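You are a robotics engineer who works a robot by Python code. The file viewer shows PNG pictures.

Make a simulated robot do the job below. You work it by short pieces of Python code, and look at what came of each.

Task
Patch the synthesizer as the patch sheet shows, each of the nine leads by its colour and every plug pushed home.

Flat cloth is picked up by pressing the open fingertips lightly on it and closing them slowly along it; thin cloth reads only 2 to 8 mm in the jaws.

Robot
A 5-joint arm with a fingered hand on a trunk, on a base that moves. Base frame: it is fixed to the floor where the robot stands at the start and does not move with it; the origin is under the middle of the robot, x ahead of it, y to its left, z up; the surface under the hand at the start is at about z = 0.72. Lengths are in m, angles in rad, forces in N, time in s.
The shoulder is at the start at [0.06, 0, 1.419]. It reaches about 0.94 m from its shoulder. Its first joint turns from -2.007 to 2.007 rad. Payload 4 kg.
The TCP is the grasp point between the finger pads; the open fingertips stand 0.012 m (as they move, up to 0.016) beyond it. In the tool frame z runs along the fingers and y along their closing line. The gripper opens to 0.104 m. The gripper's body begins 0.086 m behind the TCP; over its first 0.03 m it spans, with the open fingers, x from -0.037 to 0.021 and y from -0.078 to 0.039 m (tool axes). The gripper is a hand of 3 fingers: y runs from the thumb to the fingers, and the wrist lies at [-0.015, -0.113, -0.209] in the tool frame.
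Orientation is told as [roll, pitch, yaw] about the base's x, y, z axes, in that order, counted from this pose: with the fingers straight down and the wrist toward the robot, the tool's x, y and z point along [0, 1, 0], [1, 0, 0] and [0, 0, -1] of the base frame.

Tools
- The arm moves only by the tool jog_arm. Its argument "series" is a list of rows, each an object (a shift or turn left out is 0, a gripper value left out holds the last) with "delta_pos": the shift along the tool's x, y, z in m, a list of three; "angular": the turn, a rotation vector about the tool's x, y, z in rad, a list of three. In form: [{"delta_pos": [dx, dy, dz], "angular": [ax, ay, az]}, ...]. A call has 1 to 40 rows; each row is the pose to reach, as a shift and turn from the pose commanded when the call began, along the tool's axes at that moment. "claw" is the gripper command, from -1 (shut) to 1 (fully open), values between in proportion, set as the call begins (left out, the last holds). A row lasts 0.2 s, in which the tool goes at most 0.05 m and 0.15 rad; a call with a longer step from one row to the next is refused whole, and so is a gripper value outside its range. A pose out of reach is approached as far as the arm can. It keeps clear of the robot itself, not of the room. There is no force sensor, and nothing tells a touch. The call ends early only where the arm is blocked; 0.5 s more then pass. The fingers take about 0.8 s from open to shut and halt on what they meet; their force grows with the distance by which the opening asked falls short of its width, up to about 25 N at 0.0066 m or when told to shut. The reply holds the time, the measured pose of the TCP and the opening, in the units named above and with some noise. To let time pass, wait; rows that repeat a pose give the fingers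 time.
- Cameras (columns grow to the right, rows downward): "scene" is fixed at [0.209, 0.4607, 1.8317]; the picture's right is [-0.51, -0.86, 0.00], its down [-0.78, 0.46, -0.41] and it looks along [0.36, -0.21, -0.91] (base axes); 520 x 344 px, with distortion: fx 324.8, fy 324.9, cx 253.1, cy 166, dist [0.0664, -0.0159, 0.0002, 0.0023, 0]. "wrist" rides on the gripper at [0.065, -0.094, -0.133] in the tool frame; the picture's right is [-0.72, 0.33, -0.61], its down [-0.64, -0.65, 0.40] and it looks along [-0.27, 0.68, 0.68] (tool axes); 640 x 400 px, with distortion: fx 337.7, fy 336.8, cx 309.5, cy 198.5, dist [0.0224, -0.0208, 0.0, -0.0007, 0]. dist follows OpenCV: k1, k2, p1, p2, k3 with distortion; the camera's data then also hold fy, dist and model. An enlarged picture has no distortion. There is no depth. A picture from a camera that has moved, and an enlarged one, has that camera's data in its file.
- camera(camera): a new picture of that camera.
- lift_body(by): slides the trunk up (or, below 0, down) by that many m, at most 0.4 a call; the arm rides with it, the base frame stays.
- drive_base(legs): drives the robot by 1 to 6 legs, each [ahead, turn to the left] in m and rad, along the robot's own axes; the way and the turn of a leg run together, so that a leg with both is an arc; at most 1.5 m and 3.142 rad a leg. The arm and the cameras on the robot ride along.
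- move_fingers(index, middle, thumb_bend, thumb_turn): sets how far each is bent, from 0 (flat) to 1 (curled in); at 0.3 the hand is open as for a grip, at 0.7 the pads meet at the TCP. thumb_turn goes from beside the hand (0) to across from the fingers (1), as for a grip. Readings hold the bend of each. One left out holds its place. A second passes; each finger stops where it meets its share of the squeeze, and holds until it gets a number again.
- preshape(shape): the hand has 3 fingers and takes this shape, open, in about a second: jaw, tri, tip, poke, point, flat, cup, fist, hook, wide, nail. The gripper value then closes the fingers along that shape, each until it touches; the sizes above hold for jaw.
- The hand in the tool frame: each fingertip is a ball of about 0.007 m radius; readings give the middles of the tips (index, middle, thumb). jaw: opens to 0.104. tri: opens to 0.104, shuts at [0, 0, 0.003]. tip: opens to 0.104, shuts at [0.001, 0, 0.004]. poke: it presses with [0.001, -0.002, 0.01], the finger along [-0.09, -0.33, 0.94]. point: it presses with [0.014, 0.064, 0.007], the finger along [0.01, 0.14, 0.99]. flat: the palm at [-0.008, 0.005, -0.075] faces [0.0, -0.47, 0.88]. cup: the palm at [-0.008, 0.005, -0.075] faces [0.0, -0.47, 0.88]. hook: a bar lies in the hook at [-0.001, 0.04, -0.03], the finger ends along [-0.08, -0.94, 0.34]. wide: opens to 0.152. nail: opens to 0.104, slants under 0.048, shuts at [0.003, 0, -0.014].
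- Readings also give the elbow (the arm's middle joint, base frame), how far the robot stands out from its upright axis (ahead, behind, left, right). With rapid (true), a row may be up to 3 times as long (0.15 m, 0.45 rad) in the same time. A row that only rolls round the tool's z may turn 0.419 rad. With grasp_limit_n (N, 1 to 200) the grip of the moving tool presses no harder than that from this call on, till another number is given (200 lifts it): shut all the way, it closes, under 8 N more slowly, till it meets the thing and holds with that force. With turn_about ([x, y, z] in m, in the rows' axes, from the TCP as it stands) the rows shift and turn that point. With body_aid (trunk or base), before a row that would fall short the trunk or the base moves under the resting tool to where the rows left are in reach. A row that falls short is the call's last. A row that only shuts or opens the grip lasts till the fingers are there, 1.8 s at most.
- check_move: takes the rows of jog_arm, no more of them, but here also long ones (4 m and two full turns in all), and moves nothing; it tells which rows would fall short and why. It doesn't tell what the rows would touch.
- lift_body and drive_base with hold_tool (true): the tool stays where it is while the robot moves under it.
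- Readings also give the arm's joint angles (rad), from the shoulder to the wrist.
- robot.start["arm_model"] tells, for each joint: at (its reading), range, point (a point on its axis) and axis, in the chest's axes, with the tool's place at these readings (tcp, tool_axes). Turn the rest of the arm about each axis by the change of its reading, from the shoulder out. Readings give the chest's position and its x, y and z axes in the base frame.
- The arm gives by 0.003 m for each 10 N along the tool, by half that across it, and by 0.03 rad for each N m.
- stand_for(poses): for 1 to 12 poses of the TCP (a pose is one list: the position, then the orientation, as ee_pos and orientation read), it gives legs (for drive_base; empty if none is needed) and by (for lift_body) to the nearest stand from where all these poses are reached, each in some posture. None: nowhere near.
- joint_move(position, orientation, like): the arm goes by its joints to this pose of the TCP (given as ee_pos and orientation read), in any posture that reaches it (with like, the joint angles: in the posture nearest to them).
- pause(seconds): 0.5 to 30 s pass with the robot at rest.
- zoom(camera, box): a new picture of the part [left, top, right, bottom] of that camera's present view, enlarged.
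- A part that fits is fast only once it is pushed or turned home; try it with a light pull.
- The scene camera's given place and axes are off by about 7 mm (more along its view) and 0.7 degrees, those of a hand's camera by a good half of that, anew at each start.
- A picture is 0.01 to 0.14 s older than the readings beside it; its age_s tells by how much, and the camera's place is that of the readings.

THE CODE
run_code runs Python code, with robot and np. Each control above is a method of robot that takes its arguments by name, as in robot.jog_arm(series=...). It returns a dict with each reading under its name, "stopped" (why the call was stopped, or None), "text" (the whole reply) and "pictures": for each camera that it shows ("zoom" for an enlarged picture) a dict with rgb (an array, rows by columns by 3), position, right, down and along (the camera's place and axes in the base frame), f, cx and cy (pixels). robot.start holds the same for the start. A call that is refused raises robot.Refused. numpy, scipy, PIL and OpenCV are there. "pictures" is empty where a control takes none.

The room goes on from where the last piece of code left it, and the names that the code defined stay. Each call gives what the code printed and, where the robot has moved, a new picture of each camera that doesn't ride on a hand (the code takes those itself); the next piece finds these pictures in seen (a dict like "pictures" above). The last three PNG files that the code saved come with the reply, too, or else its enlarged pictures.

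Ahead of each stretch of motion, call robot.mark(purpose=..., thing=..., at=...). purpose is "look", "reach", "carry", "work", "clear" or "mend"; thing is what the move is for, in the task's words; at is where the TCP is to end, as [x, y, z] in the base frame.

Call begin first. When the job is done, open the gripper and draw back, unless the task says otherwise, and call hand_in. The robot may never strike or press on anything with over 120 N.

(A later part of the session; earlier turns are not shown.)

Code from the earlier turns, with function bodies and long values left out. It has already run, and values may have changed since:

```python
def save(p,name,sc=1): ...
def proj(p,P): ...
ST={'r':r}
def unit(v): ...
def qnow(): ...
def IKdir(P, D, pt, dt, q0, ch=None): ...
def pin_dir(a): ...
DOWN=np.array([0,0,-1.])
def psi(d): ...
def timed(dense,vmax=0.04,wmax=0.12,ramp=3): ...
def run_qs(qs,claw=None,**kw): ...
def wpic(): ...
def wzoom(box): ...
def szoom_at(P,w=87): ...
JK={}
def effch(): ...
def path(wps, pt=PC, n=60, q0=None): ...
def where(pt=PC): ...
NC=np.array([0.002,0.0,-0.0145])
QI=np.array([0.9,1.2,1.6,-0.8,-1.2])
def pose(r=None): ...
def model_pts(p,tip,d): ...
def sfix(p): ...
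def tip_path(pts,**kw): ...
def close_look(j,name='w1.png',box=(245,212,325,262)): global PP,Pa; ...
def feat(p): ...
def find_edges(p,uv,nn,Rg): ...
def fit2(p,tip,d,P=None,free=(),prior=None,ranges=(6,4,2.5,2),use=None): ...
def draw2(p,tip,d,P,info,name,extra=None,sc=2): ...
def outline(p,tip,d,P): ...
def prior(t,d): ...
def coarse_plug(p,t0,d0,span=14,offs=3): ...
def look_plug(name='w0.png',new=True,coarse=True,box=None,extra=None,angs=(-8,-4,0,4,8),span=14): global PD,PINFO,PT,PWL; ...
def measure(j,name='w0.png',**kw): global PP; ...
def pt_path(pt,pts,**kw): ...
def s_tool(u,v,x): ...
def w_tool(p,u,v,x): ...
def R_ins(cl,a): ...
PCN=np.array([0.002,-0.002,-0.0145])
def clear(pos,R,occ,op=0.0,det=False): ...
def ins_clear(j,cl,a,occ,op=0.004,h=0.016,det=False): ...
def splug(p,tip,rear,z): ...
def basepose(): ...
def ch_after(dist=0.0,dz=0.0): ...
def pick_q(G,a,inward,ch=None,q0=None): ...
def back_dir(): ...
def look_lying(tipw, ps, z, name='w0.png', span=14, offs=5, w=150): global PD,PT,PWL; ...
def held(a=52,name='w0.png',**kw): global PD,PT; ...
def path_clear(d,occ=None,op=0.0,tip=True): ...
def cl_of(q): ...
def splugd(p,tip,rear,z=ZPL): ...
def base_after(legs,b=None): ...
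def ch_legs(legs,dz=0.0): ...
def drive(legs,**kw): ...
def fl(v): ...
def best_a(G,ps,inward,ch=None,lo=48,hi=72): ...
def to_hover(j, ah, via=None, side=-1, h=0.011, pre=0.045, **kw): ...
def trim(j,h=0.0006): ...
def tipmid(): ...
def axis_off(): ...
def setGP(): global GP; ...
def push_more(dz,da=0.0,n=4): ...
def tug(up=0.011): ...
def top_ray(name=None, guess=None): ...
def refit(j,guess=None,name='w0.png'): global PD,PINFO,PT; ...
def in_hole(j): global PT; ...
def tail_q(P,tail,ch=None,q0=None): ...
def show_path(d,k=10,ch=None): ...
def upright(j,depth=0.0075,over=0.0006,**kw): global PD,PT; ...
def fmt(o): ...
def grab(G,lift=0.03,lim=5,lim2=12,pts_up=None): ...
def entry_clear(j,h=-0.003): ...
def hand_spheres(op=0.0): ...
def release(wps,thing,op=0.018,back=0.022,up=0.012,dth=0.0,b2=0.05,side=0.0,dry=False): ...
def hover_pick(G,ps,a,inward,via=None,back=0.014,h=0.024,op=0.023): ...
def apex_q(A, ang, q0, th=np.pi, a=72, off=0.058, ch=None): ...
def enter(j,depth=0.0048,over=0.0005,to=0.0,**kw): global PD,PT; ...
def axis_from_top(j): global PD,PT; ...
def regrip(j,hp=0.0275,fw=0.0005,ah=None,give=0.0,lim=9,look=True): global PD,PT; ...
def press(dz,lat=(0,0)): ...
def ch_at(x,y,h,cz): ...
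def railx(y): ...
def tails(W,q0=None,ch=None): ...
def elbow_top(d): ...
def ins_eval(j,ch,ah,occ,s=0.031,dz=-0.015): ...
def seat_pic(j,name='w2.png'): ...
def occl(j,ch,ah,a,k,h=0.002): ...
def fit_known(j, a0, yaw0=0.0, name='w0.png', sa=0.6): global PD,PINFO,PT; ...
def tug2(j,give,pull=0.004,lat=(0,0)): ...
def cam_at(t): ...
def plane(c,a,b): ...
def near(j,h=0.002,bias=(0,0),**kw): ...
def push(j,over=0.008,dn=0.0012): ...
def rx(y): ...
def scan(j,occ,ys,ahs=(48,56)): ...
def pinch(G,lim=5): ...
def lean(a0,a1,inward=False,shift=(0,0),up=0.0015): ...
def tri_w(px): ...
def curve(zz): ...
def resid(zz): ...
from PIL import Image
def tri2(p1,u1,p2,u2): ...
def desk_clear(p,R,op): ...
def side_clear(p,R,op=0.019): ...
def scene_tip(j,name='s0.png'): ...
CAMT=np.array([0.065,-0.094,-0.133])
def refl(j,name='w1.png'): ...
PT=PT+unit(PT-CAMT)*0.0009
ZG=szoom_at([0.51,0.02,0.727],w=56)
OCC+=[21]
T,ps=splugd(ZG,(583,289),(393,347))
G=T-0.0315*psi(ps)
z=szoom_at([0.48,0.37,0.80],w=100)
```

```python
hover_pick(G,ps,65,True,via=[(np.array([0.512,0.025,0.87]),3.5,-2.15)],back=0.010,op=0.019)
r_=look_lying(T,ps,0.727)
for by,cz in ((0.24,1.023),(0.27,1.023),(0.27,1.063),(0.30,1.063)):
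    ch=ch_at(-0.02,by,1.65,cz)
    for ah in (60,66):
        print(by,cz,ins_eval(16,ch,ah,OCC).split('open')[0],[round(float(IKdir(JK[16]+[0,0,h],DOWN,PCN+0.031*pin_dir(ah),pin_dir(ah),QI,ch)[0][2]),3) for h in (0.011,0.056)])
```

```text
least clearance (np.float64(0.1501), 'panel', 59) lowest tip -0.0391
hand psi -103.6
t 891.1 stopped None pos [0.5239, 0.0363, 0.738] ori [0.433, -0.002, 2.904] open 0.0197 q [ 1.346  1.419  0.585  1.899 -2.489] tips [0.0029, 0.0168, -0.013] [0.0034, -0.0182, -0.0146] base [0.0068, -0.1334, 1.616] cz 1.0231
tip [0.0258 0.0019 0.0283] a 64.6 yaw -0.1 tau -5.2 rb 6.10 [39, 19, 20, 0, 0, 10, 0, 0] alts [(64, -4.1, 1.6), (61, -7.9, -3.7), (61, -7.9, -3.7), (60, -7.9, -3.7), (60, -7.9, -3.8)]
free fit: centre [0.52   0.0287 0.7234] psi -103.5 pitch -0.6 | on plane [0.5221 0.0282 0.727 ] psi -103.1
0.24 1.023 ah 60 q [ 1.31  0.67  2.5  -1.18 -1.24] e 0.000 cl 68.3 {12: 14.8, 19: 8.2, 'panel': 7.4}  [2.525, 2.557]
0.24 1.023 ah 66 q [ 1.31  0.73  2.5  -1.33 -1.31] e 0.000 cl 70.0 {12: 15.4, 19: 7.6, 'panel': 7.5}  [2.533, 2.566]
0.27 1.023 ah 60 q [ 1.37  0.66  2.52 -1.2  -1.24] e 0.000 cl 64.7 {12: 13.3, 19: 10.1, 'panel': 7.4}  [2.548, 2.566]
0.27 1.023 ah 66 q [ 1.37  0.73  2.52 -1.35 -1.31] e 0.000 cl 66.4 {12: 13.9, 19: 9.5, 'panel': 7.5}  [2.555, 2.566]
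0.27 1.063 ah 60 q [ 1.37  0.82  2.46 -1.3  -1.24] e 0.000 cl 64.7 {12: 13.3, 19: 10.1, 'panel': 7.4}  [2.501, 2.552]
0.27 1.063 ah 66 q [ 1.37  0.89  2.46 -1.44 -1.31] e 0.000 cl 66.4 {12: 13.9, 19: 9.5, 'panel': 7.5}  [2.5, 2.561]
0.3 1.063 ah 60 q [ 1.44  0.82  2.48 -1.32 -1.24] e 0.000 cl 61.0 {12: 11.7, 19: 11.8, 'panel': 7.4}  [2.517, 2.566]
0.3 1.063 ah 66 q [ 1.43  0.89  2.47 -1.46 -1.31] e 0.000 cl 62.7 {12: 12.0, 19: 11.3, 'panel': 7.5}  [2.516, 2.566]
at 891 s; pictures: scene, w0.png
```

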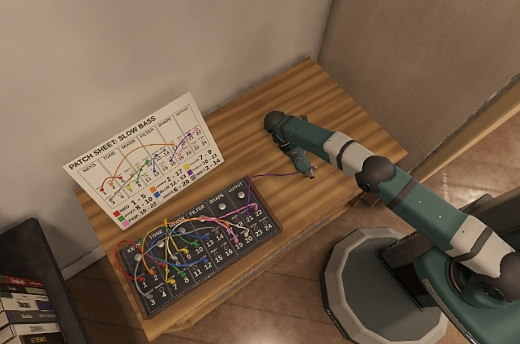

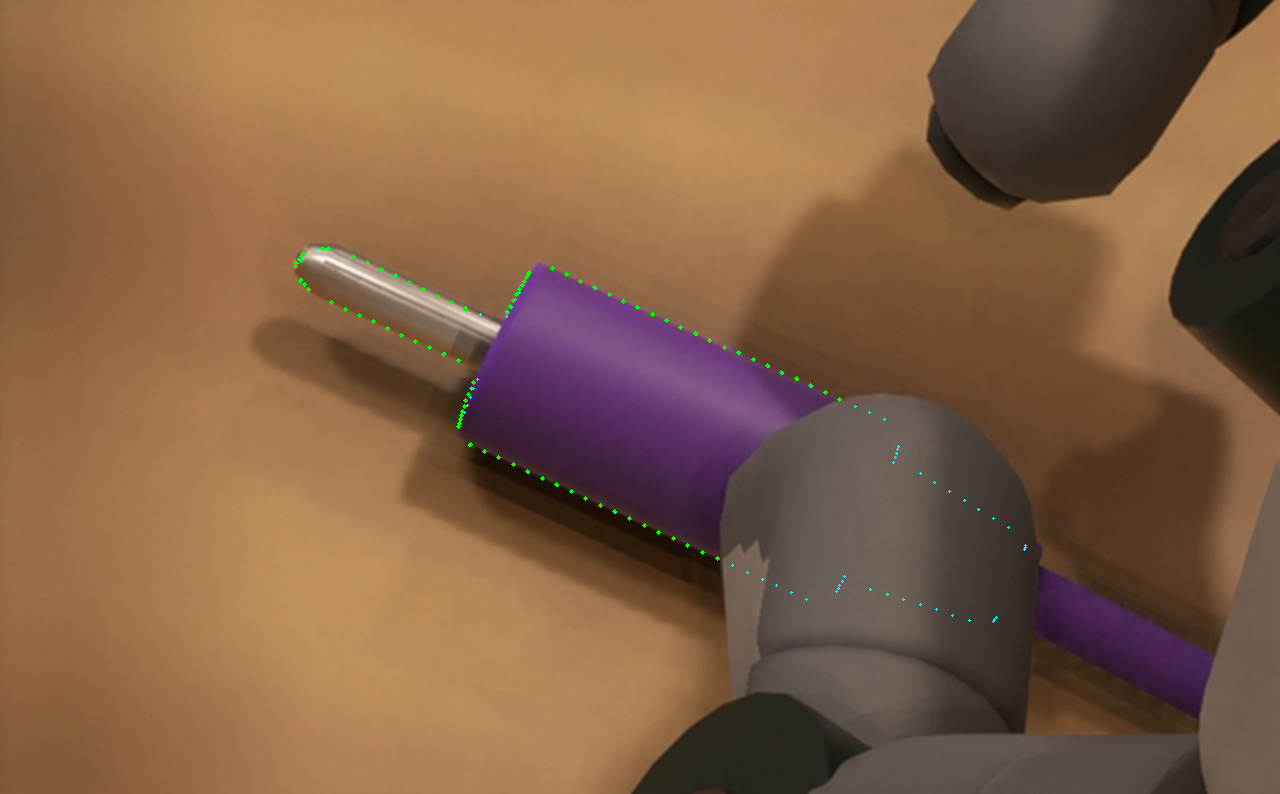

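```python
G=r_[0]-0.032*psi(r_[1])+psi(r_[1]-90)*0.0012; G[2]=0.7265
pinch(G)
held(a=65,name='w1.png'); o_=axis_off(); print(o_)
if ST['r']['opening']>0.005 and np.linalg.norm(o_[1])<0.0022:
    robot.mark(purpose='carry',thing='purple lead, second plug, to jack 16',at=fl(JK[16]+[0,0,0.045]))
    p0=where(NC); q0=qnow()
    d=path([(p0+[-0.004,0.003,0.03],q0[1:4].sum()-0.03,q0[4]),(np.array([0.50,0.055,0.865]),3.55,-2.2),(np.array([0.48,0.065,0.97]),2.85,-1.55)],pt=NC)
    run_qs(timed(d),grasp_limit_n=9)
    drive([[0.375,0.10]])
    held(a=65,span=24); print(axis_off(),where(NC))
    print(ins_eval(16,effch(),62,OCC))
z=szoom_at([0.47,0.38,0.84],w=130); save(z,'s1.png',2)
```

```text
t 892.4 stopped None pos [0.5209, 0.03, 0.713] ori [0.432, -0.001, 2.895] open 0.0198 q [ 1.356  1.459  0.576  1.866 -2.489] tips [0.0029, 0.0168, -0.013] [0.0034, -0.0182, -0.0146] base [0.0068, -0.1334, 1.616] cz 1.0231
down at [0.522  0.0341 0.727 ]
t 893.1 stopped None pos [0.5208, 0.03, 0.7132] ori [0.432, -0.001, 2.895] open 0.0089 q [ 1.356  1.459  0.578  1.866 -2.489] tips [0.0037, 0.0104, -0.0135] [0.0027, -0.0137, -0.0147] base [0.0068, -0.1334, 1.616] cz 1.0231
tip [ 0.0306 -0.0007  0.0003] a 62.6 yaw 1.8 tau -6.3 rb 5.97 [33, 10, 16, 0, 10, 6, 11, 6] alts [(68, -6.2, -0.1), (68, -6.2, -0.0), (68, -6.1, -0.0), (68, -5.7, -0.0), (60, 2.6, -4.9)]
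pinch to tip 32.3 mm, axis off the pinch [-0.   0.2  0. ]
(np.float64(0.030992962402281166), array([-9.32390771e-05, -6.76316964e-05,  1.84621647e-04]))
t 896.5 stopped None pos [0.4884, 0.0594, 0.9594] ori [-0.356, 0.607, 1.675] open 0.0068 q [ 1.279  0.265  1.847  0.74  -1.548] tips [0.0031, 0.0095, -0.0144] [0.0017, -0.0134, -0.0153] base [0.0068, -0.1334, 1.616] cz 1.0231
t 898.9 stopped None pos [0.4332, 0.4785, 0.9594] ori [-0.354, 0.608, 1.771] open 0.0067 q [ 1.279  0.267  1.845  0.742 -1.55 ] tips [0.0031, 0.0095, -0.0144] [0.0036, -0.0127, -0.0154] base [-0.0279, 0.2457, 1.711] cz 1.0223
tip [ 0.0322 -0.0005 -0.0017] a 68.9 yaw 2.1 tau -1.3 rb 5.95 [34, 20, 19, 0, 1, 5, 14, 6] alts [(62, -0.9, -0.3), (61, 0.0, -1.5), (59, -1.8, 0.3), (56, -4.3, 2.7), (56, -4.1, 2.6)]
pinch to tip 32.8 mm, axis off the pinch [-0.4  0.3  1. ]
(np.float64(0.03171116853509278), array([-6.84231219e-04, -9.31301444e-05,  1.78686793e-03])) [0.42496913 0.48435322 0.96999446]
ah 62 q [ 1.38  0.69  2.47 -1.2  -1.26] e 0.000 cl 68.4 {12: 14.8, 19: 8.2, 'panel': 7.4} open {12: 12.0, 19: 7.5, 'panel': 7.4}
at 899 s; pictures: scene, w1.png, w0.png, s1.png
```

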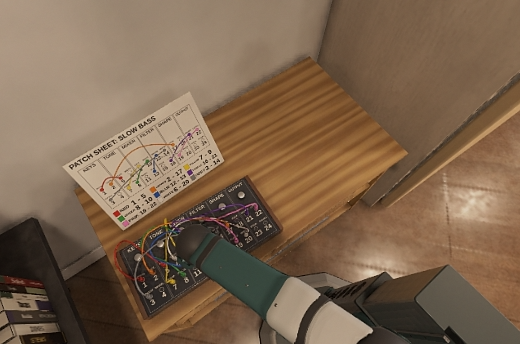

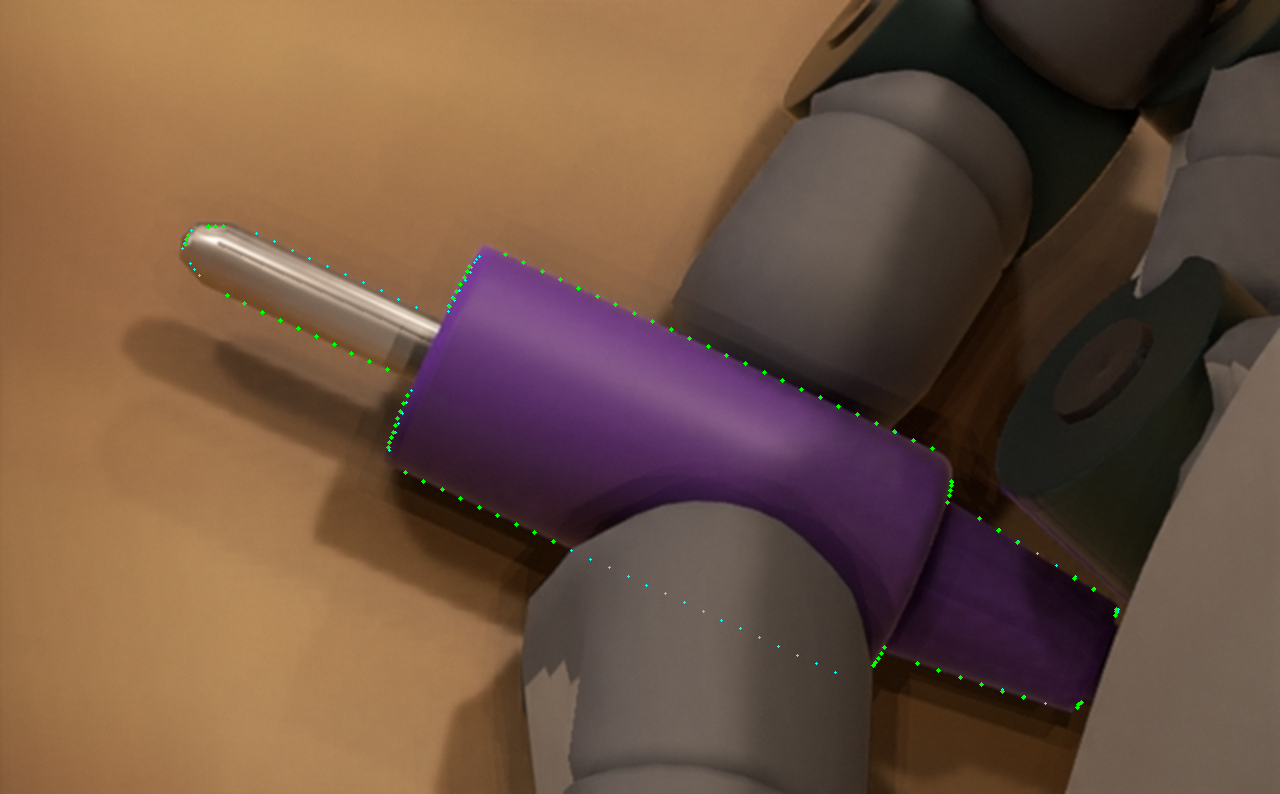

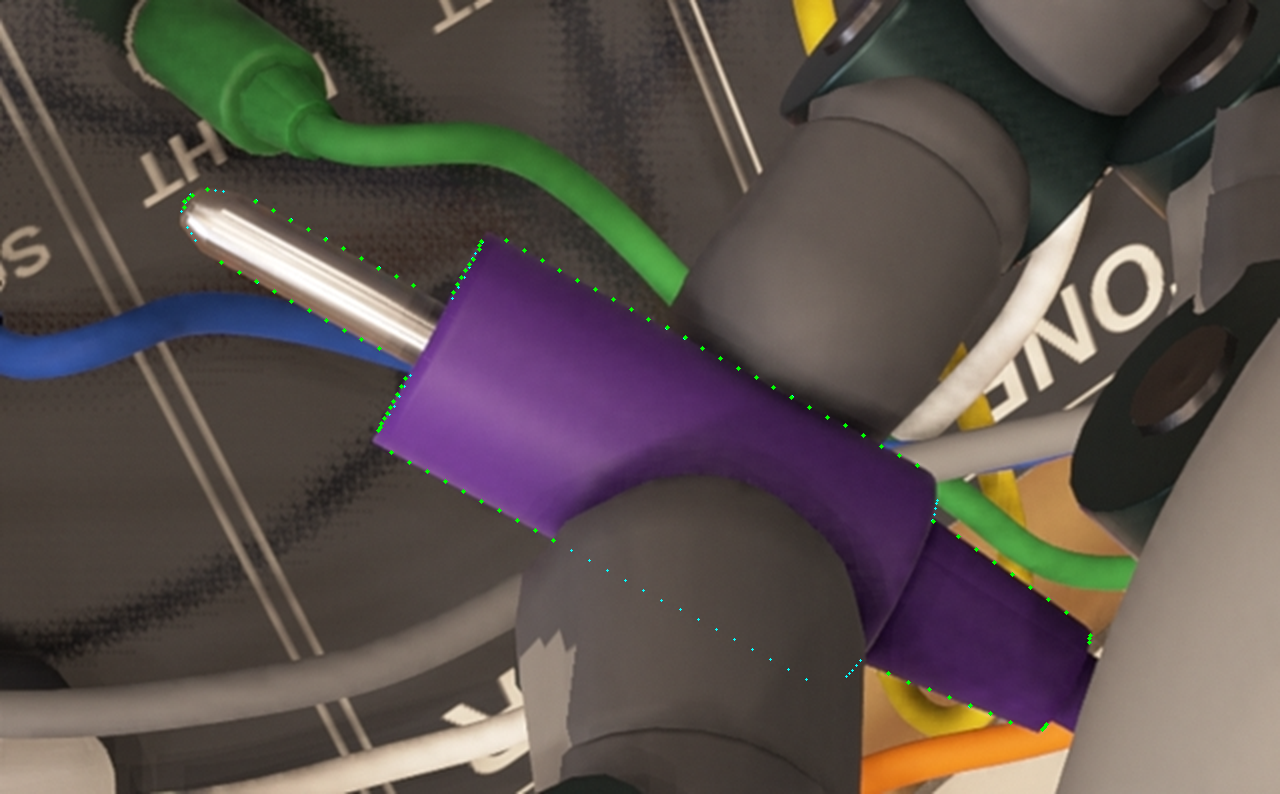

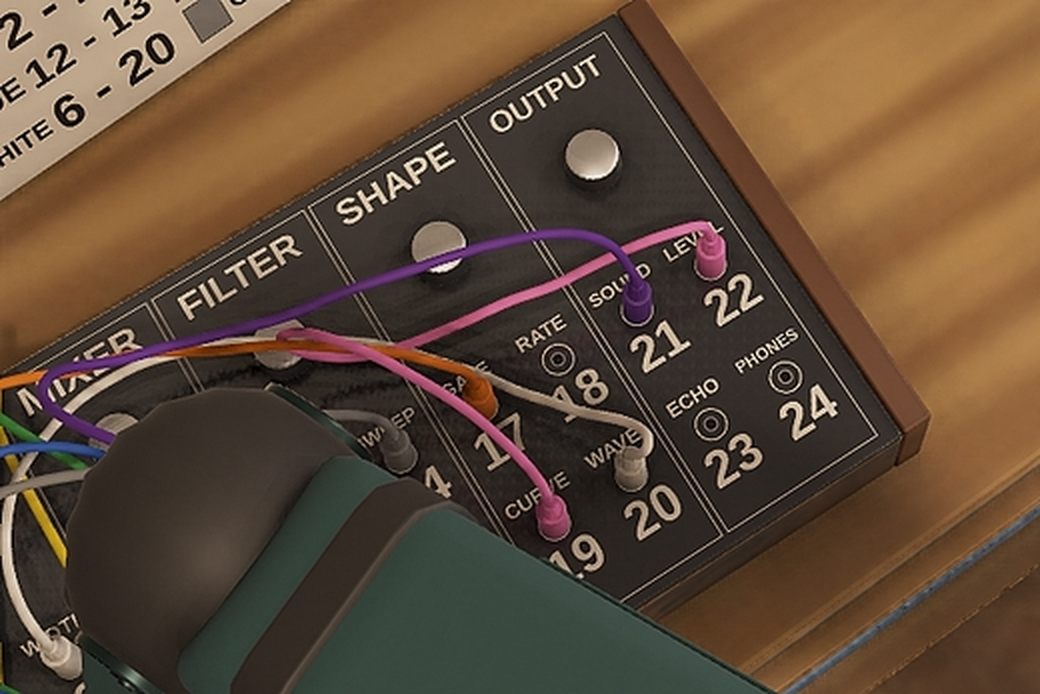

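```python
e=to_hover(16,62,via=[(np.array([0.42,0.452,0.905]),2.33,-1.32)],side=0.4,pre=0.04)
print(axis_off())
scene_tip(16)
```

```text
least clearance (np.float64(0.0125), 19, 59) lowest tip 0.0110
cl 68.3
t 902.2 stopped None pos [0.4326, 0.4309, 0.8203] ori [-1.084, -0.003, 1.194] open 0.0057 q [ 1.382  0.592  2.494 -1.133 -1.262] tips [0.0032, 0.0094, -0.0125] [0.0031, -0.0131, -0.0154] base [-0.0279, 0.2456, 1.711] cz 1.0222
panel: n 135 in 134 med 0.09 dx [ 2.3  1.   1.8 -2.1  1.  -2.7] sd [0.07 0.02 0.02 0.26 0.4  0.59]
tip [ 0.0317 -0.0023 -0.0007] a 68.3 yaw -0.9 tau -0.2 rb 5.92 [30, 9, 20, 0, 5, 5, 13, 0] alts [(58, -0.3, -0.1), (57, -0.3, -0.1), (55, -0.5, -0.3), (54, -0.6, -0.3), (53, 0.0, -0.9)]
tip - jack [ 1.01  0.57 12.39] axis [-0.107  0.027 -0.994] tilt 6.3
(np.float64(0.03141162628178655), array([-6.61617688e-04,  2.11872844e-05,  1.66733095e-03]))
at 902 s; pictures: scene, w0.png, s0.png
```

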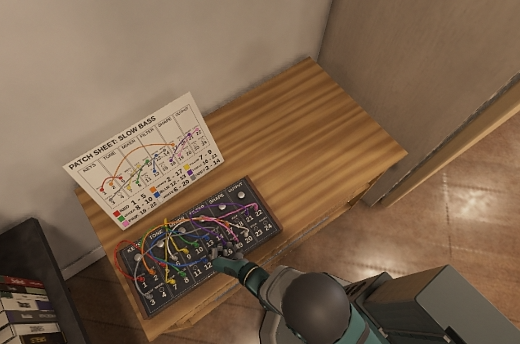

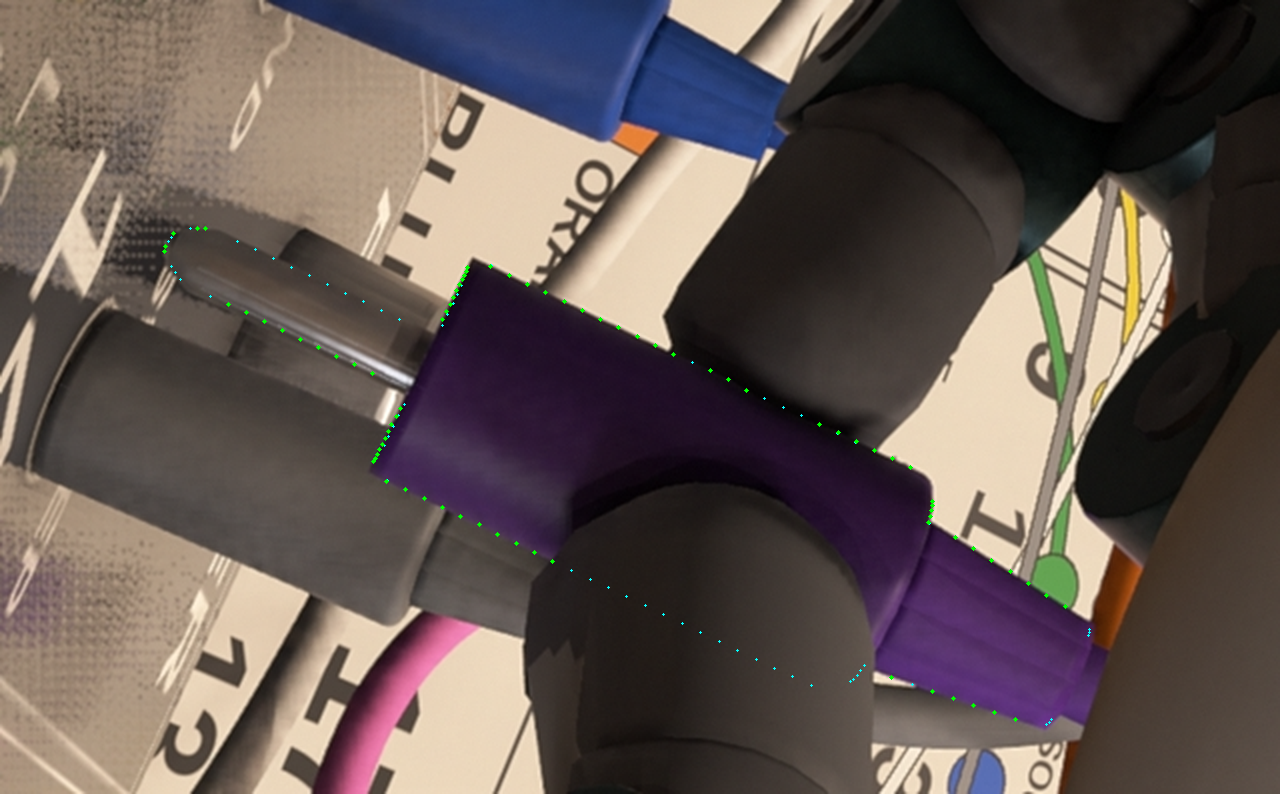

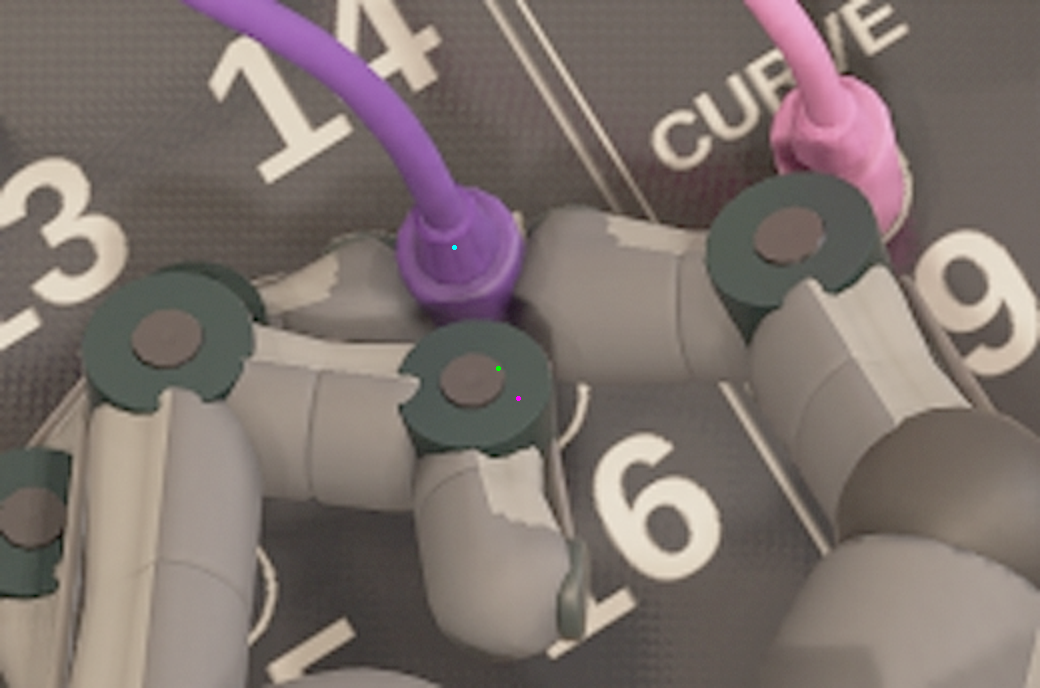

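```python
e=near(16,bias=(-0.0007,0),h=0.0022); refl(16)
```

```text
t 903.1 stopped None pos [0.43, 0.4323, 0.8098] ori [-1.084, -0.003, 1.195] open 0.0057 q [ 1.379  0.625  2.491 -1.164 -1.26 ] tips [0.0032, 0.0094, -0.0125] [0.0031, -0.0131, -0.0154] base [-0.0279, 0.2456, 1.711] cz 1.0222
panel: n 59 in 59 med 0.10 dx [ 2.3  0.6  1.6 -3.4 -0.4 -2.8] sd [0.14 0.03 0.03 0.43 0.7  1.2 ]
tip [ 0.0315 -0.0023 -0.0005] a 67.7 yaw -0.7 tau -0.9 rb 5.92 [30, 12, 20, 0, 0, 6, 14, 6] alts [(62, -0.5, 0.3), (61, -0.5, 0.3), (61, -0.6, 0.4), (59, -0.9, 0.0), (58, -0.9, 0.1)]
tip - jack [-1.32  1.47  2.96] axis [-0.095  0.026 -0.995] tilt 5.7
(np.float64(0.03137114364229977), array([-0.00062053, -0.00010631,  0.00150678]))
at 903 s; pictures: scene, w0.png, w1.png
```

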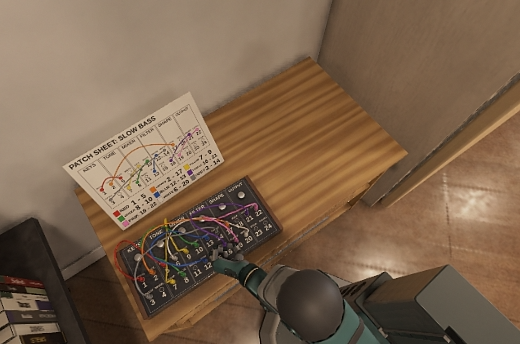

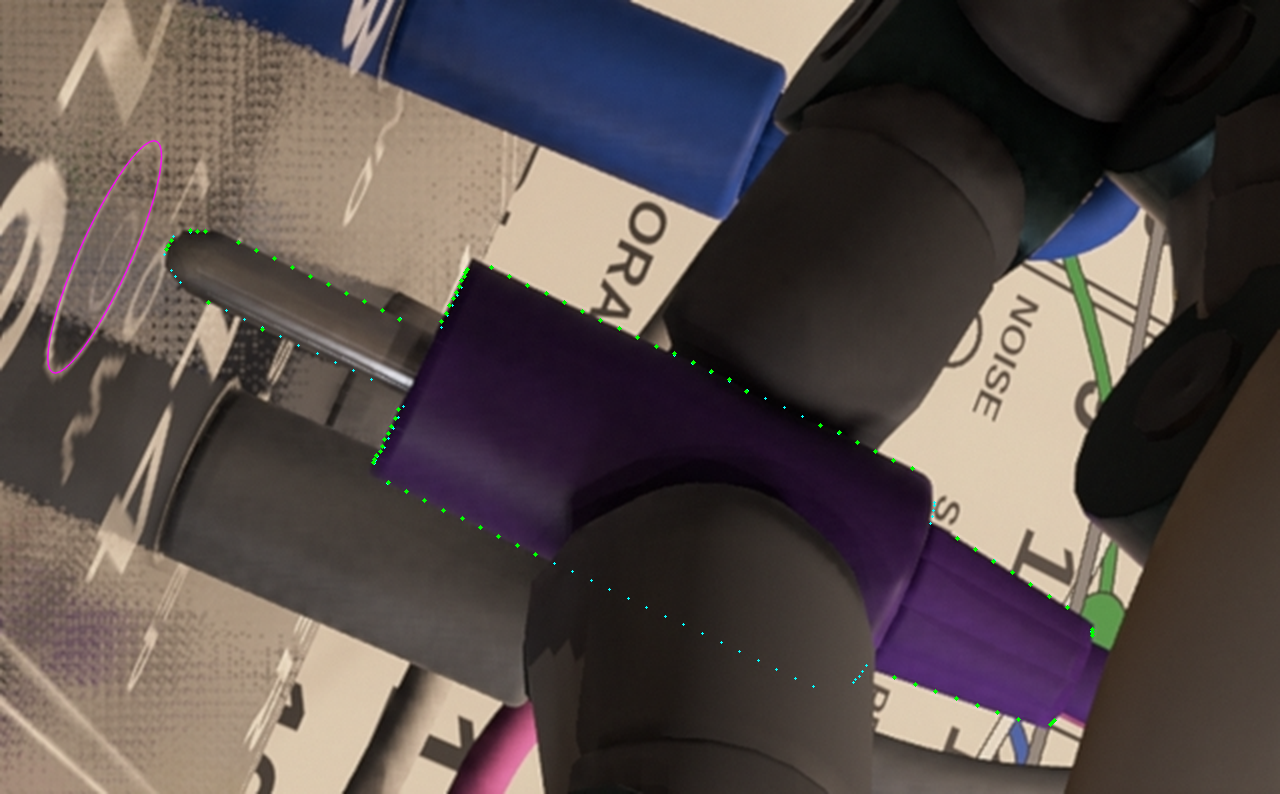

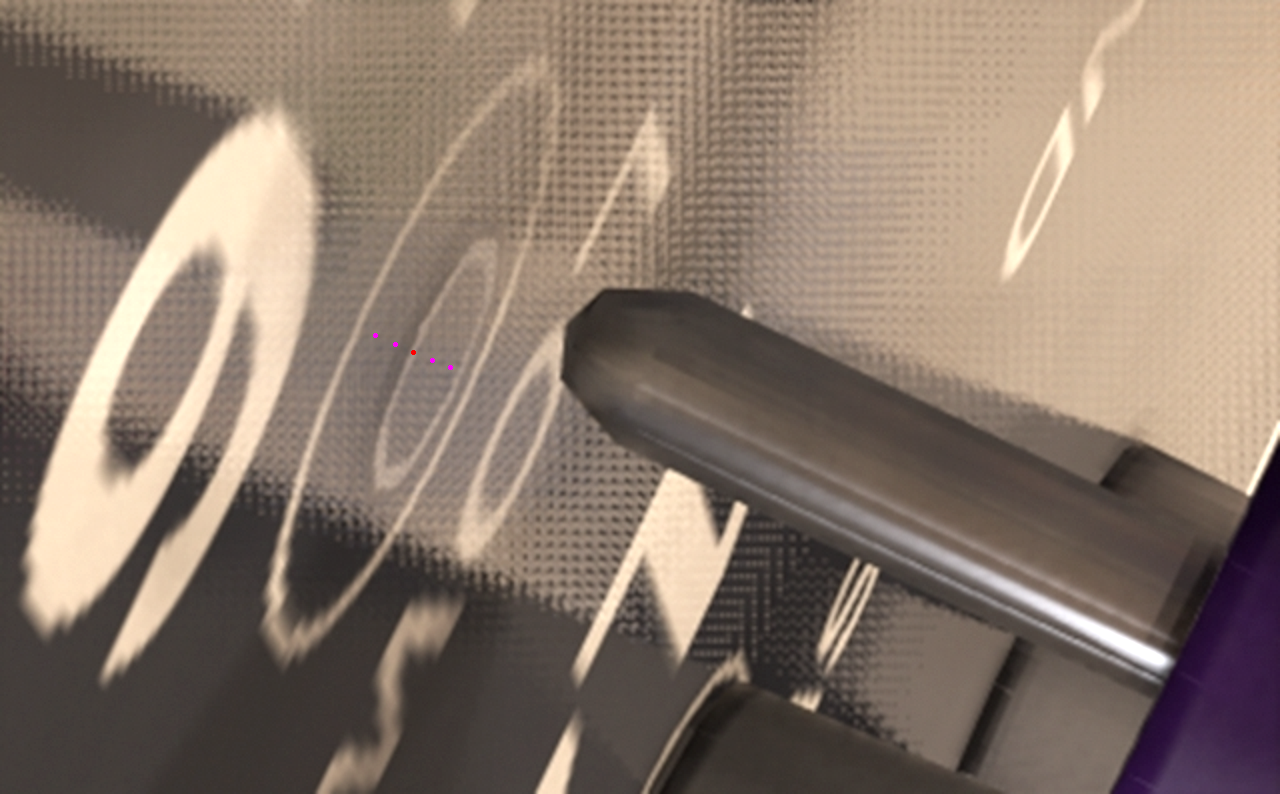

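```python
PT=PT+unit(PT-CAMT)*0.0008
robot.mark(purpose='work',thing='purple plug into jack 16',at=fl(JK[16]+[0.01,-0.003,0.008]))
tip_path([JK[16]+[0,0,0.0015]])
e=enter(16,depth=0.0055); entry_clear(16)
```

```text
t 903.6 stopped None pos [0.4318, 0.4316, 0.81] ori [-1.084, 0.001, 1.193] open 0.0057 q [ 1.384  0.63   2.487 -1.164 -1.262] tips [0.0032, 0.0094, -0.0125] [0.0031, -0.0131, -0.0154] base [-0.0279, 0.2456, 1.711] cz 1.0222
t 904.7 stopped None pos [0.4306, 0.4298, 0.8035] ori [-1.084, -0.001, 1.193] open 0.0059 q [ 1.382  0.653  2.485 -1.187 -1.262] tips [0.0042, 0.0093, -0.0128] [0.0029, -0.0133, -0.0162] base [-0.0279, 0.2456, 1.711] cz 1.0222
panel: n 23 in 23 med 0.11 dx [ 1.6  0.4  1.  -1.3  1.8 -2. ] sd [0.29 0.05 0.05 0.73 1.32 2.11]
tip [ 0.0293 -0.0003  0.0013] a 62.9 yaw 3.0 tau -6.5 rb 5.90 [26, 17, 16, 0, 3, 4, 12, 5] alts [(52, -6.2, 0.0), (52, -2.8, -3.5), (52, -6.3, -0.0), (51, 2.9, -7.6), (51, -6.5, 0.1)]
tip - jack [ 1.22  0.29 -3.39] axis [ 0.005  0.057 -0.998] tilt 3.3
pinch-jack [ 1.8 -1.2 26.6] (np.float64(0.030161904202656586), array([-1.08429120e-03,  6.69776987e-05,  2.11515899e-03]))
at entry {12: 18.5, 19: 9.8, 'panel': 19.9}
seated {12: 14.7, 19: 9.9, 'panel': 6.0}
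at 905 s; pictures: scene, w0.png
```

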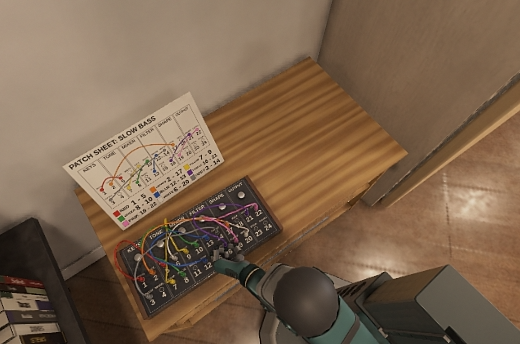

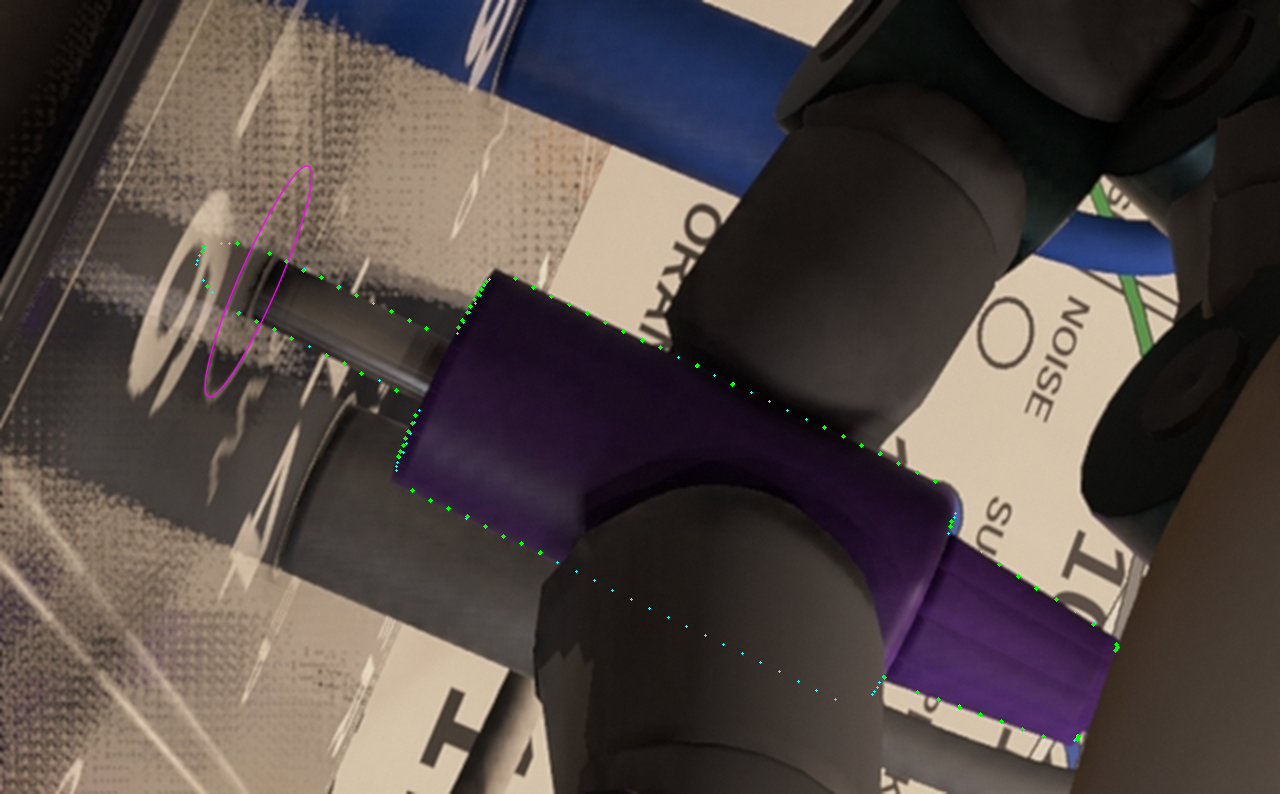

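```python
push(16,over=0.0095)
print(fmt(clear(*pose(),OCC,0,True)))
```

```text
fit off by [1.2 0.2] (np.float64(0.030143800850260156), array([-0.00057714, -0.00057611,  0.00119723]))
t 906.8 stopped None pos [0.431, 0.4309, 0.7885] ori [-1.085, -0.007, 1.194] open 0.006 q [ 1.381  0.716  2.461 -1.227 -1.258] tips [0.0034, 0.0099, -0.0134] [0.0001, -0.012, -0.0158] base [-0.0279, 0.2455, 1.711] cz 1.0232
pinch height 11.7 give 5.1
{12: 15.8, 19: 9.3, 'panel': 3.2}
at 907 s; pictures: scene, w2.png
```

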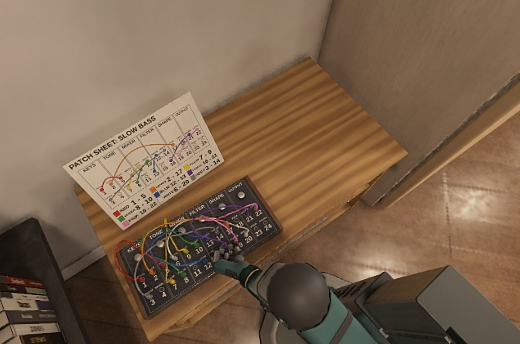

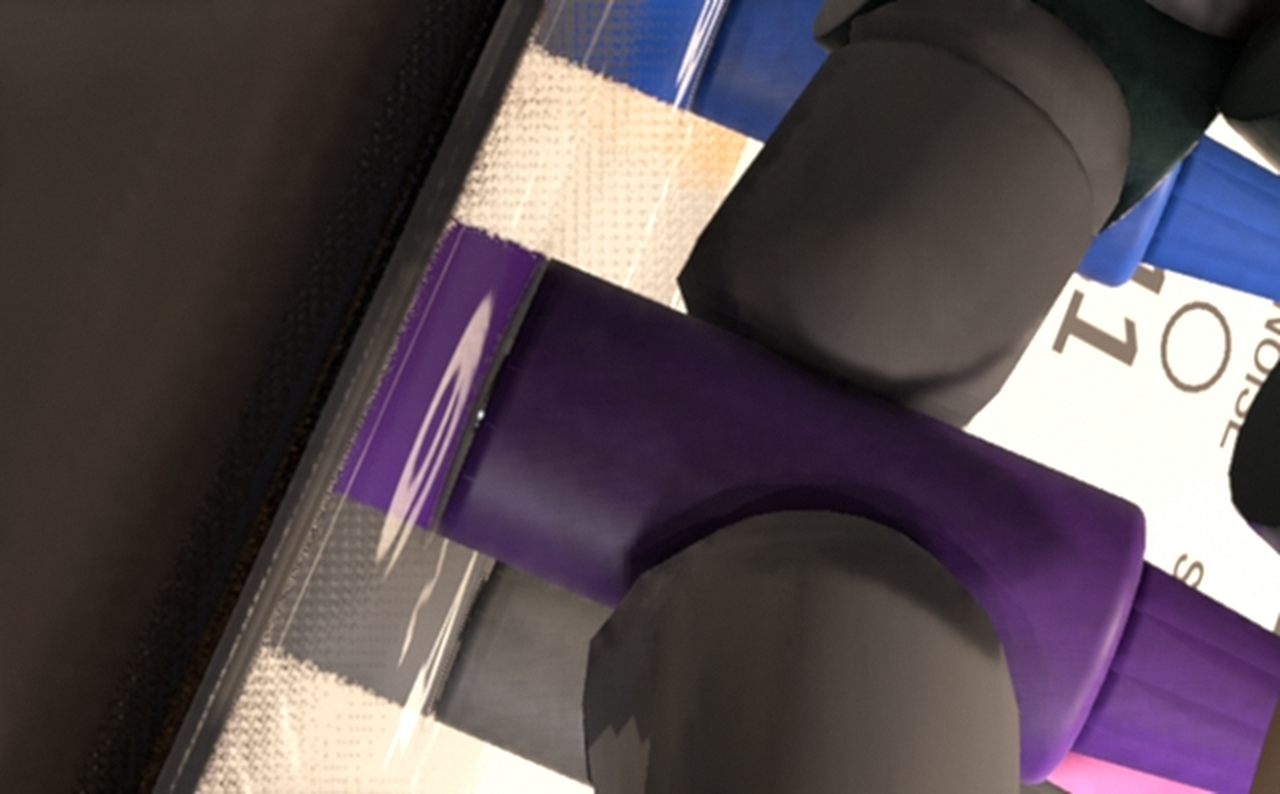

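```python
def gap_pic(j,name='w1.png',w=54):
    p=wpic(); u,v=proj(p,JK[j])[0]; h=w*400/640; z=wzoom([u-w/2,v-h/2,u+w/2,v+h/2])
    a=np.array(Image.fromarray(z['rgb']).resize((1280,int(1280*z['rgb'].shape[0]/z['rgb'].shape[1])),Image.BICUBIC))/255.
    Image.fromarray((a**0.6*255).astype(np.uint8)).save(name)
gap_pic(16,w=70)
```

```text
at 907 s; pictures: w1.png
```

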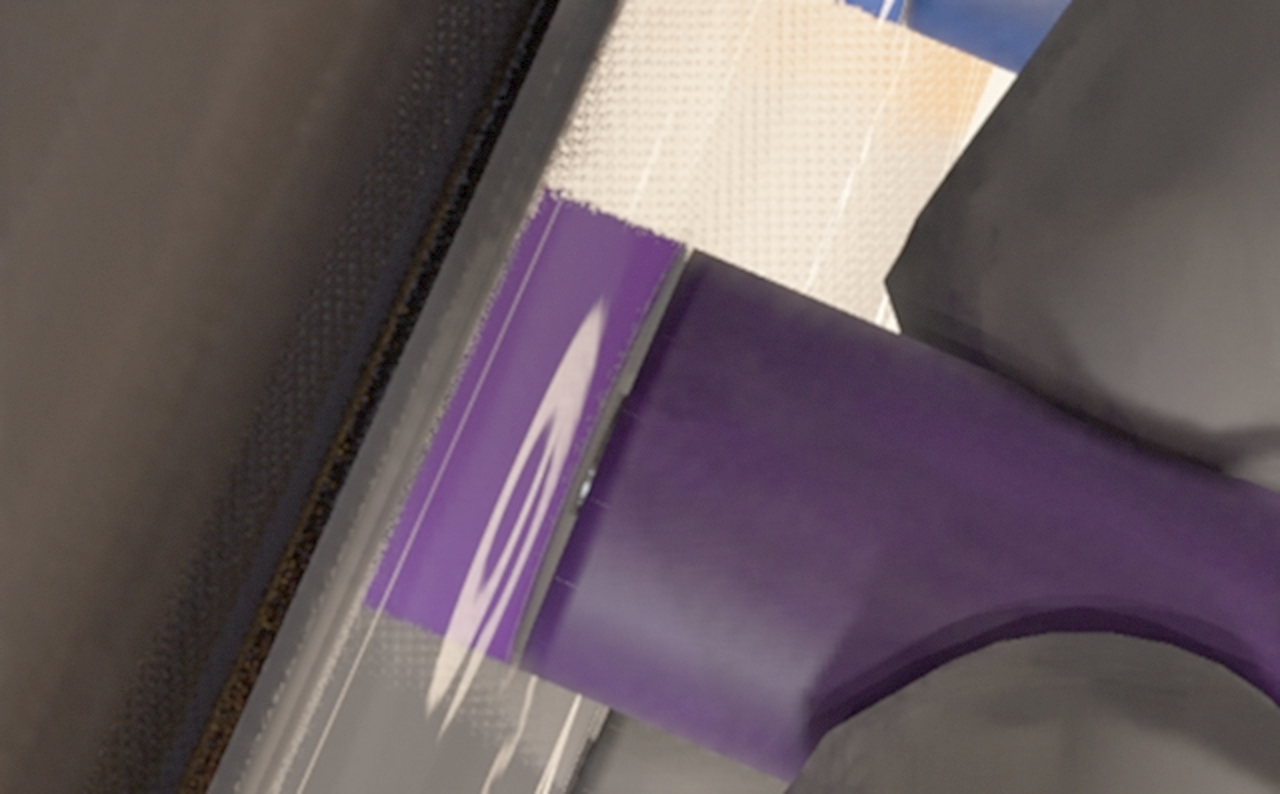

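```python
g0=where(NC)
pt_path(NC,[g0+[0,0,-h] for h in (0.001,0.002,0.0028,0.003)],grasp_limit_n=25)
print('moved %.1f'%((where(NC)-g0)[2]*1e3),fmt(clear(*pose(),OCC,0,True)))
gap_pic(16,w=70)
```

```text
t 907.7 stopped None pos [0.4302, 0.4307, 0.7872] ori [-1.085, -0.006, 1.191] open 0.006 q [ 1.382  0.723  2.459 -1.234 -1.258] tips [0.0034, 0.0099, -0.0134] [-0.0006, -0.0115, -0.0175] base [-0.0279, 0.2456, 1.711] cz 1.0232
moved -1.3 {12: 16.1, 19: 10.0, 'panel': 1.9}
at 908 s; pictures: scene, w1.png
```

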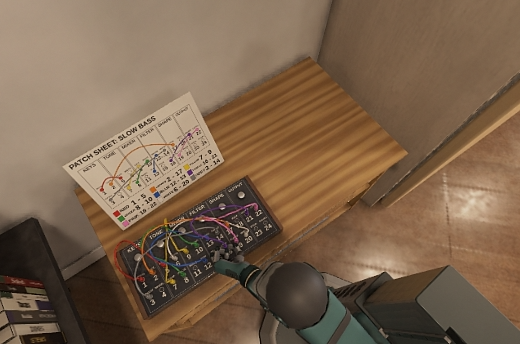

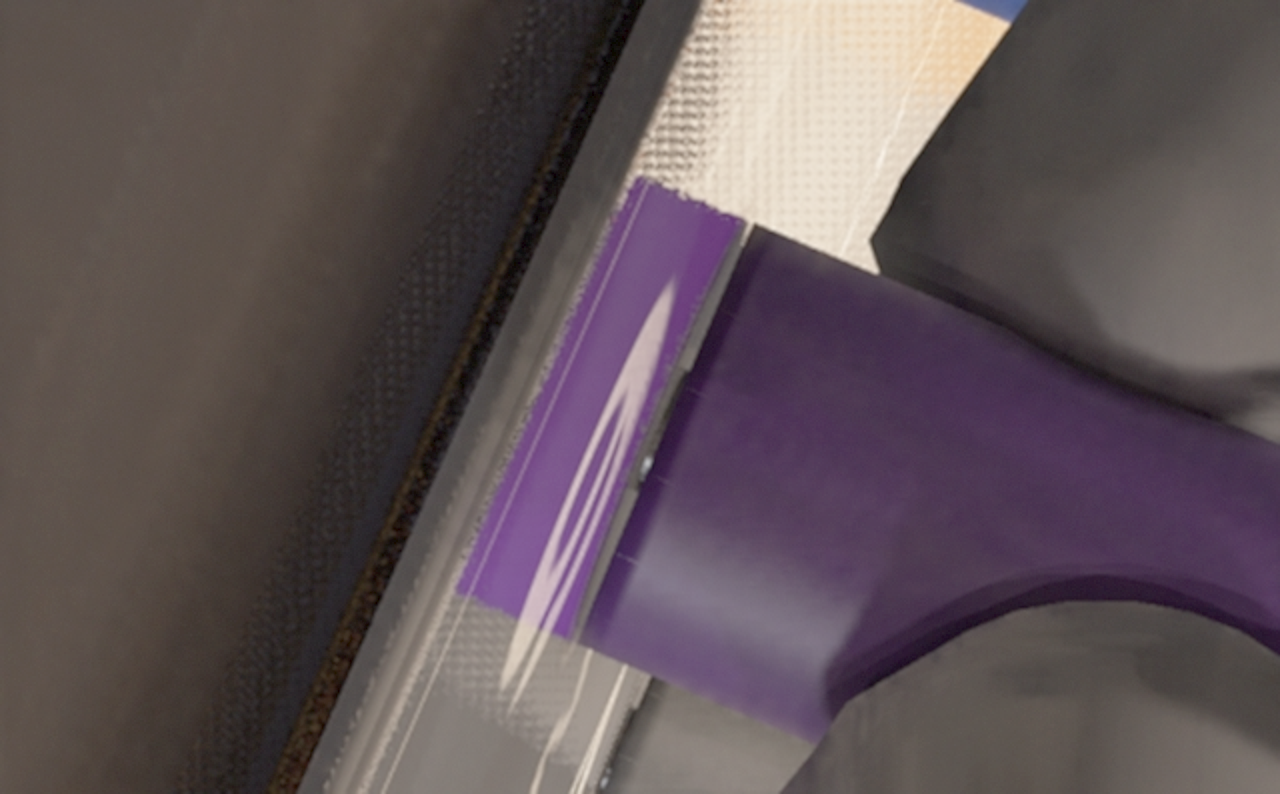

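```python
tug2(16,0.0068)
gap_pic(16,w=70)
p=wpic(); save(p,'w0.png',2)
```

```text
t 909.0 stopped None pos [0.429, 0.4308, 0.7905] ori [-1.082, 0.003, 1.194] open 0.0062 q [ 1.382  0.703  2.468 -1.216 -1.262] tips [0.0035, 0.0101, -0.0134] [0.002, -0.0127, -0.0156] base [-0.0279, 0.2456, 1.711] cz 1.0227
rose 3.3 mm
at 909 s; pictures: scene, w2.png, w1.png, w0.png
```

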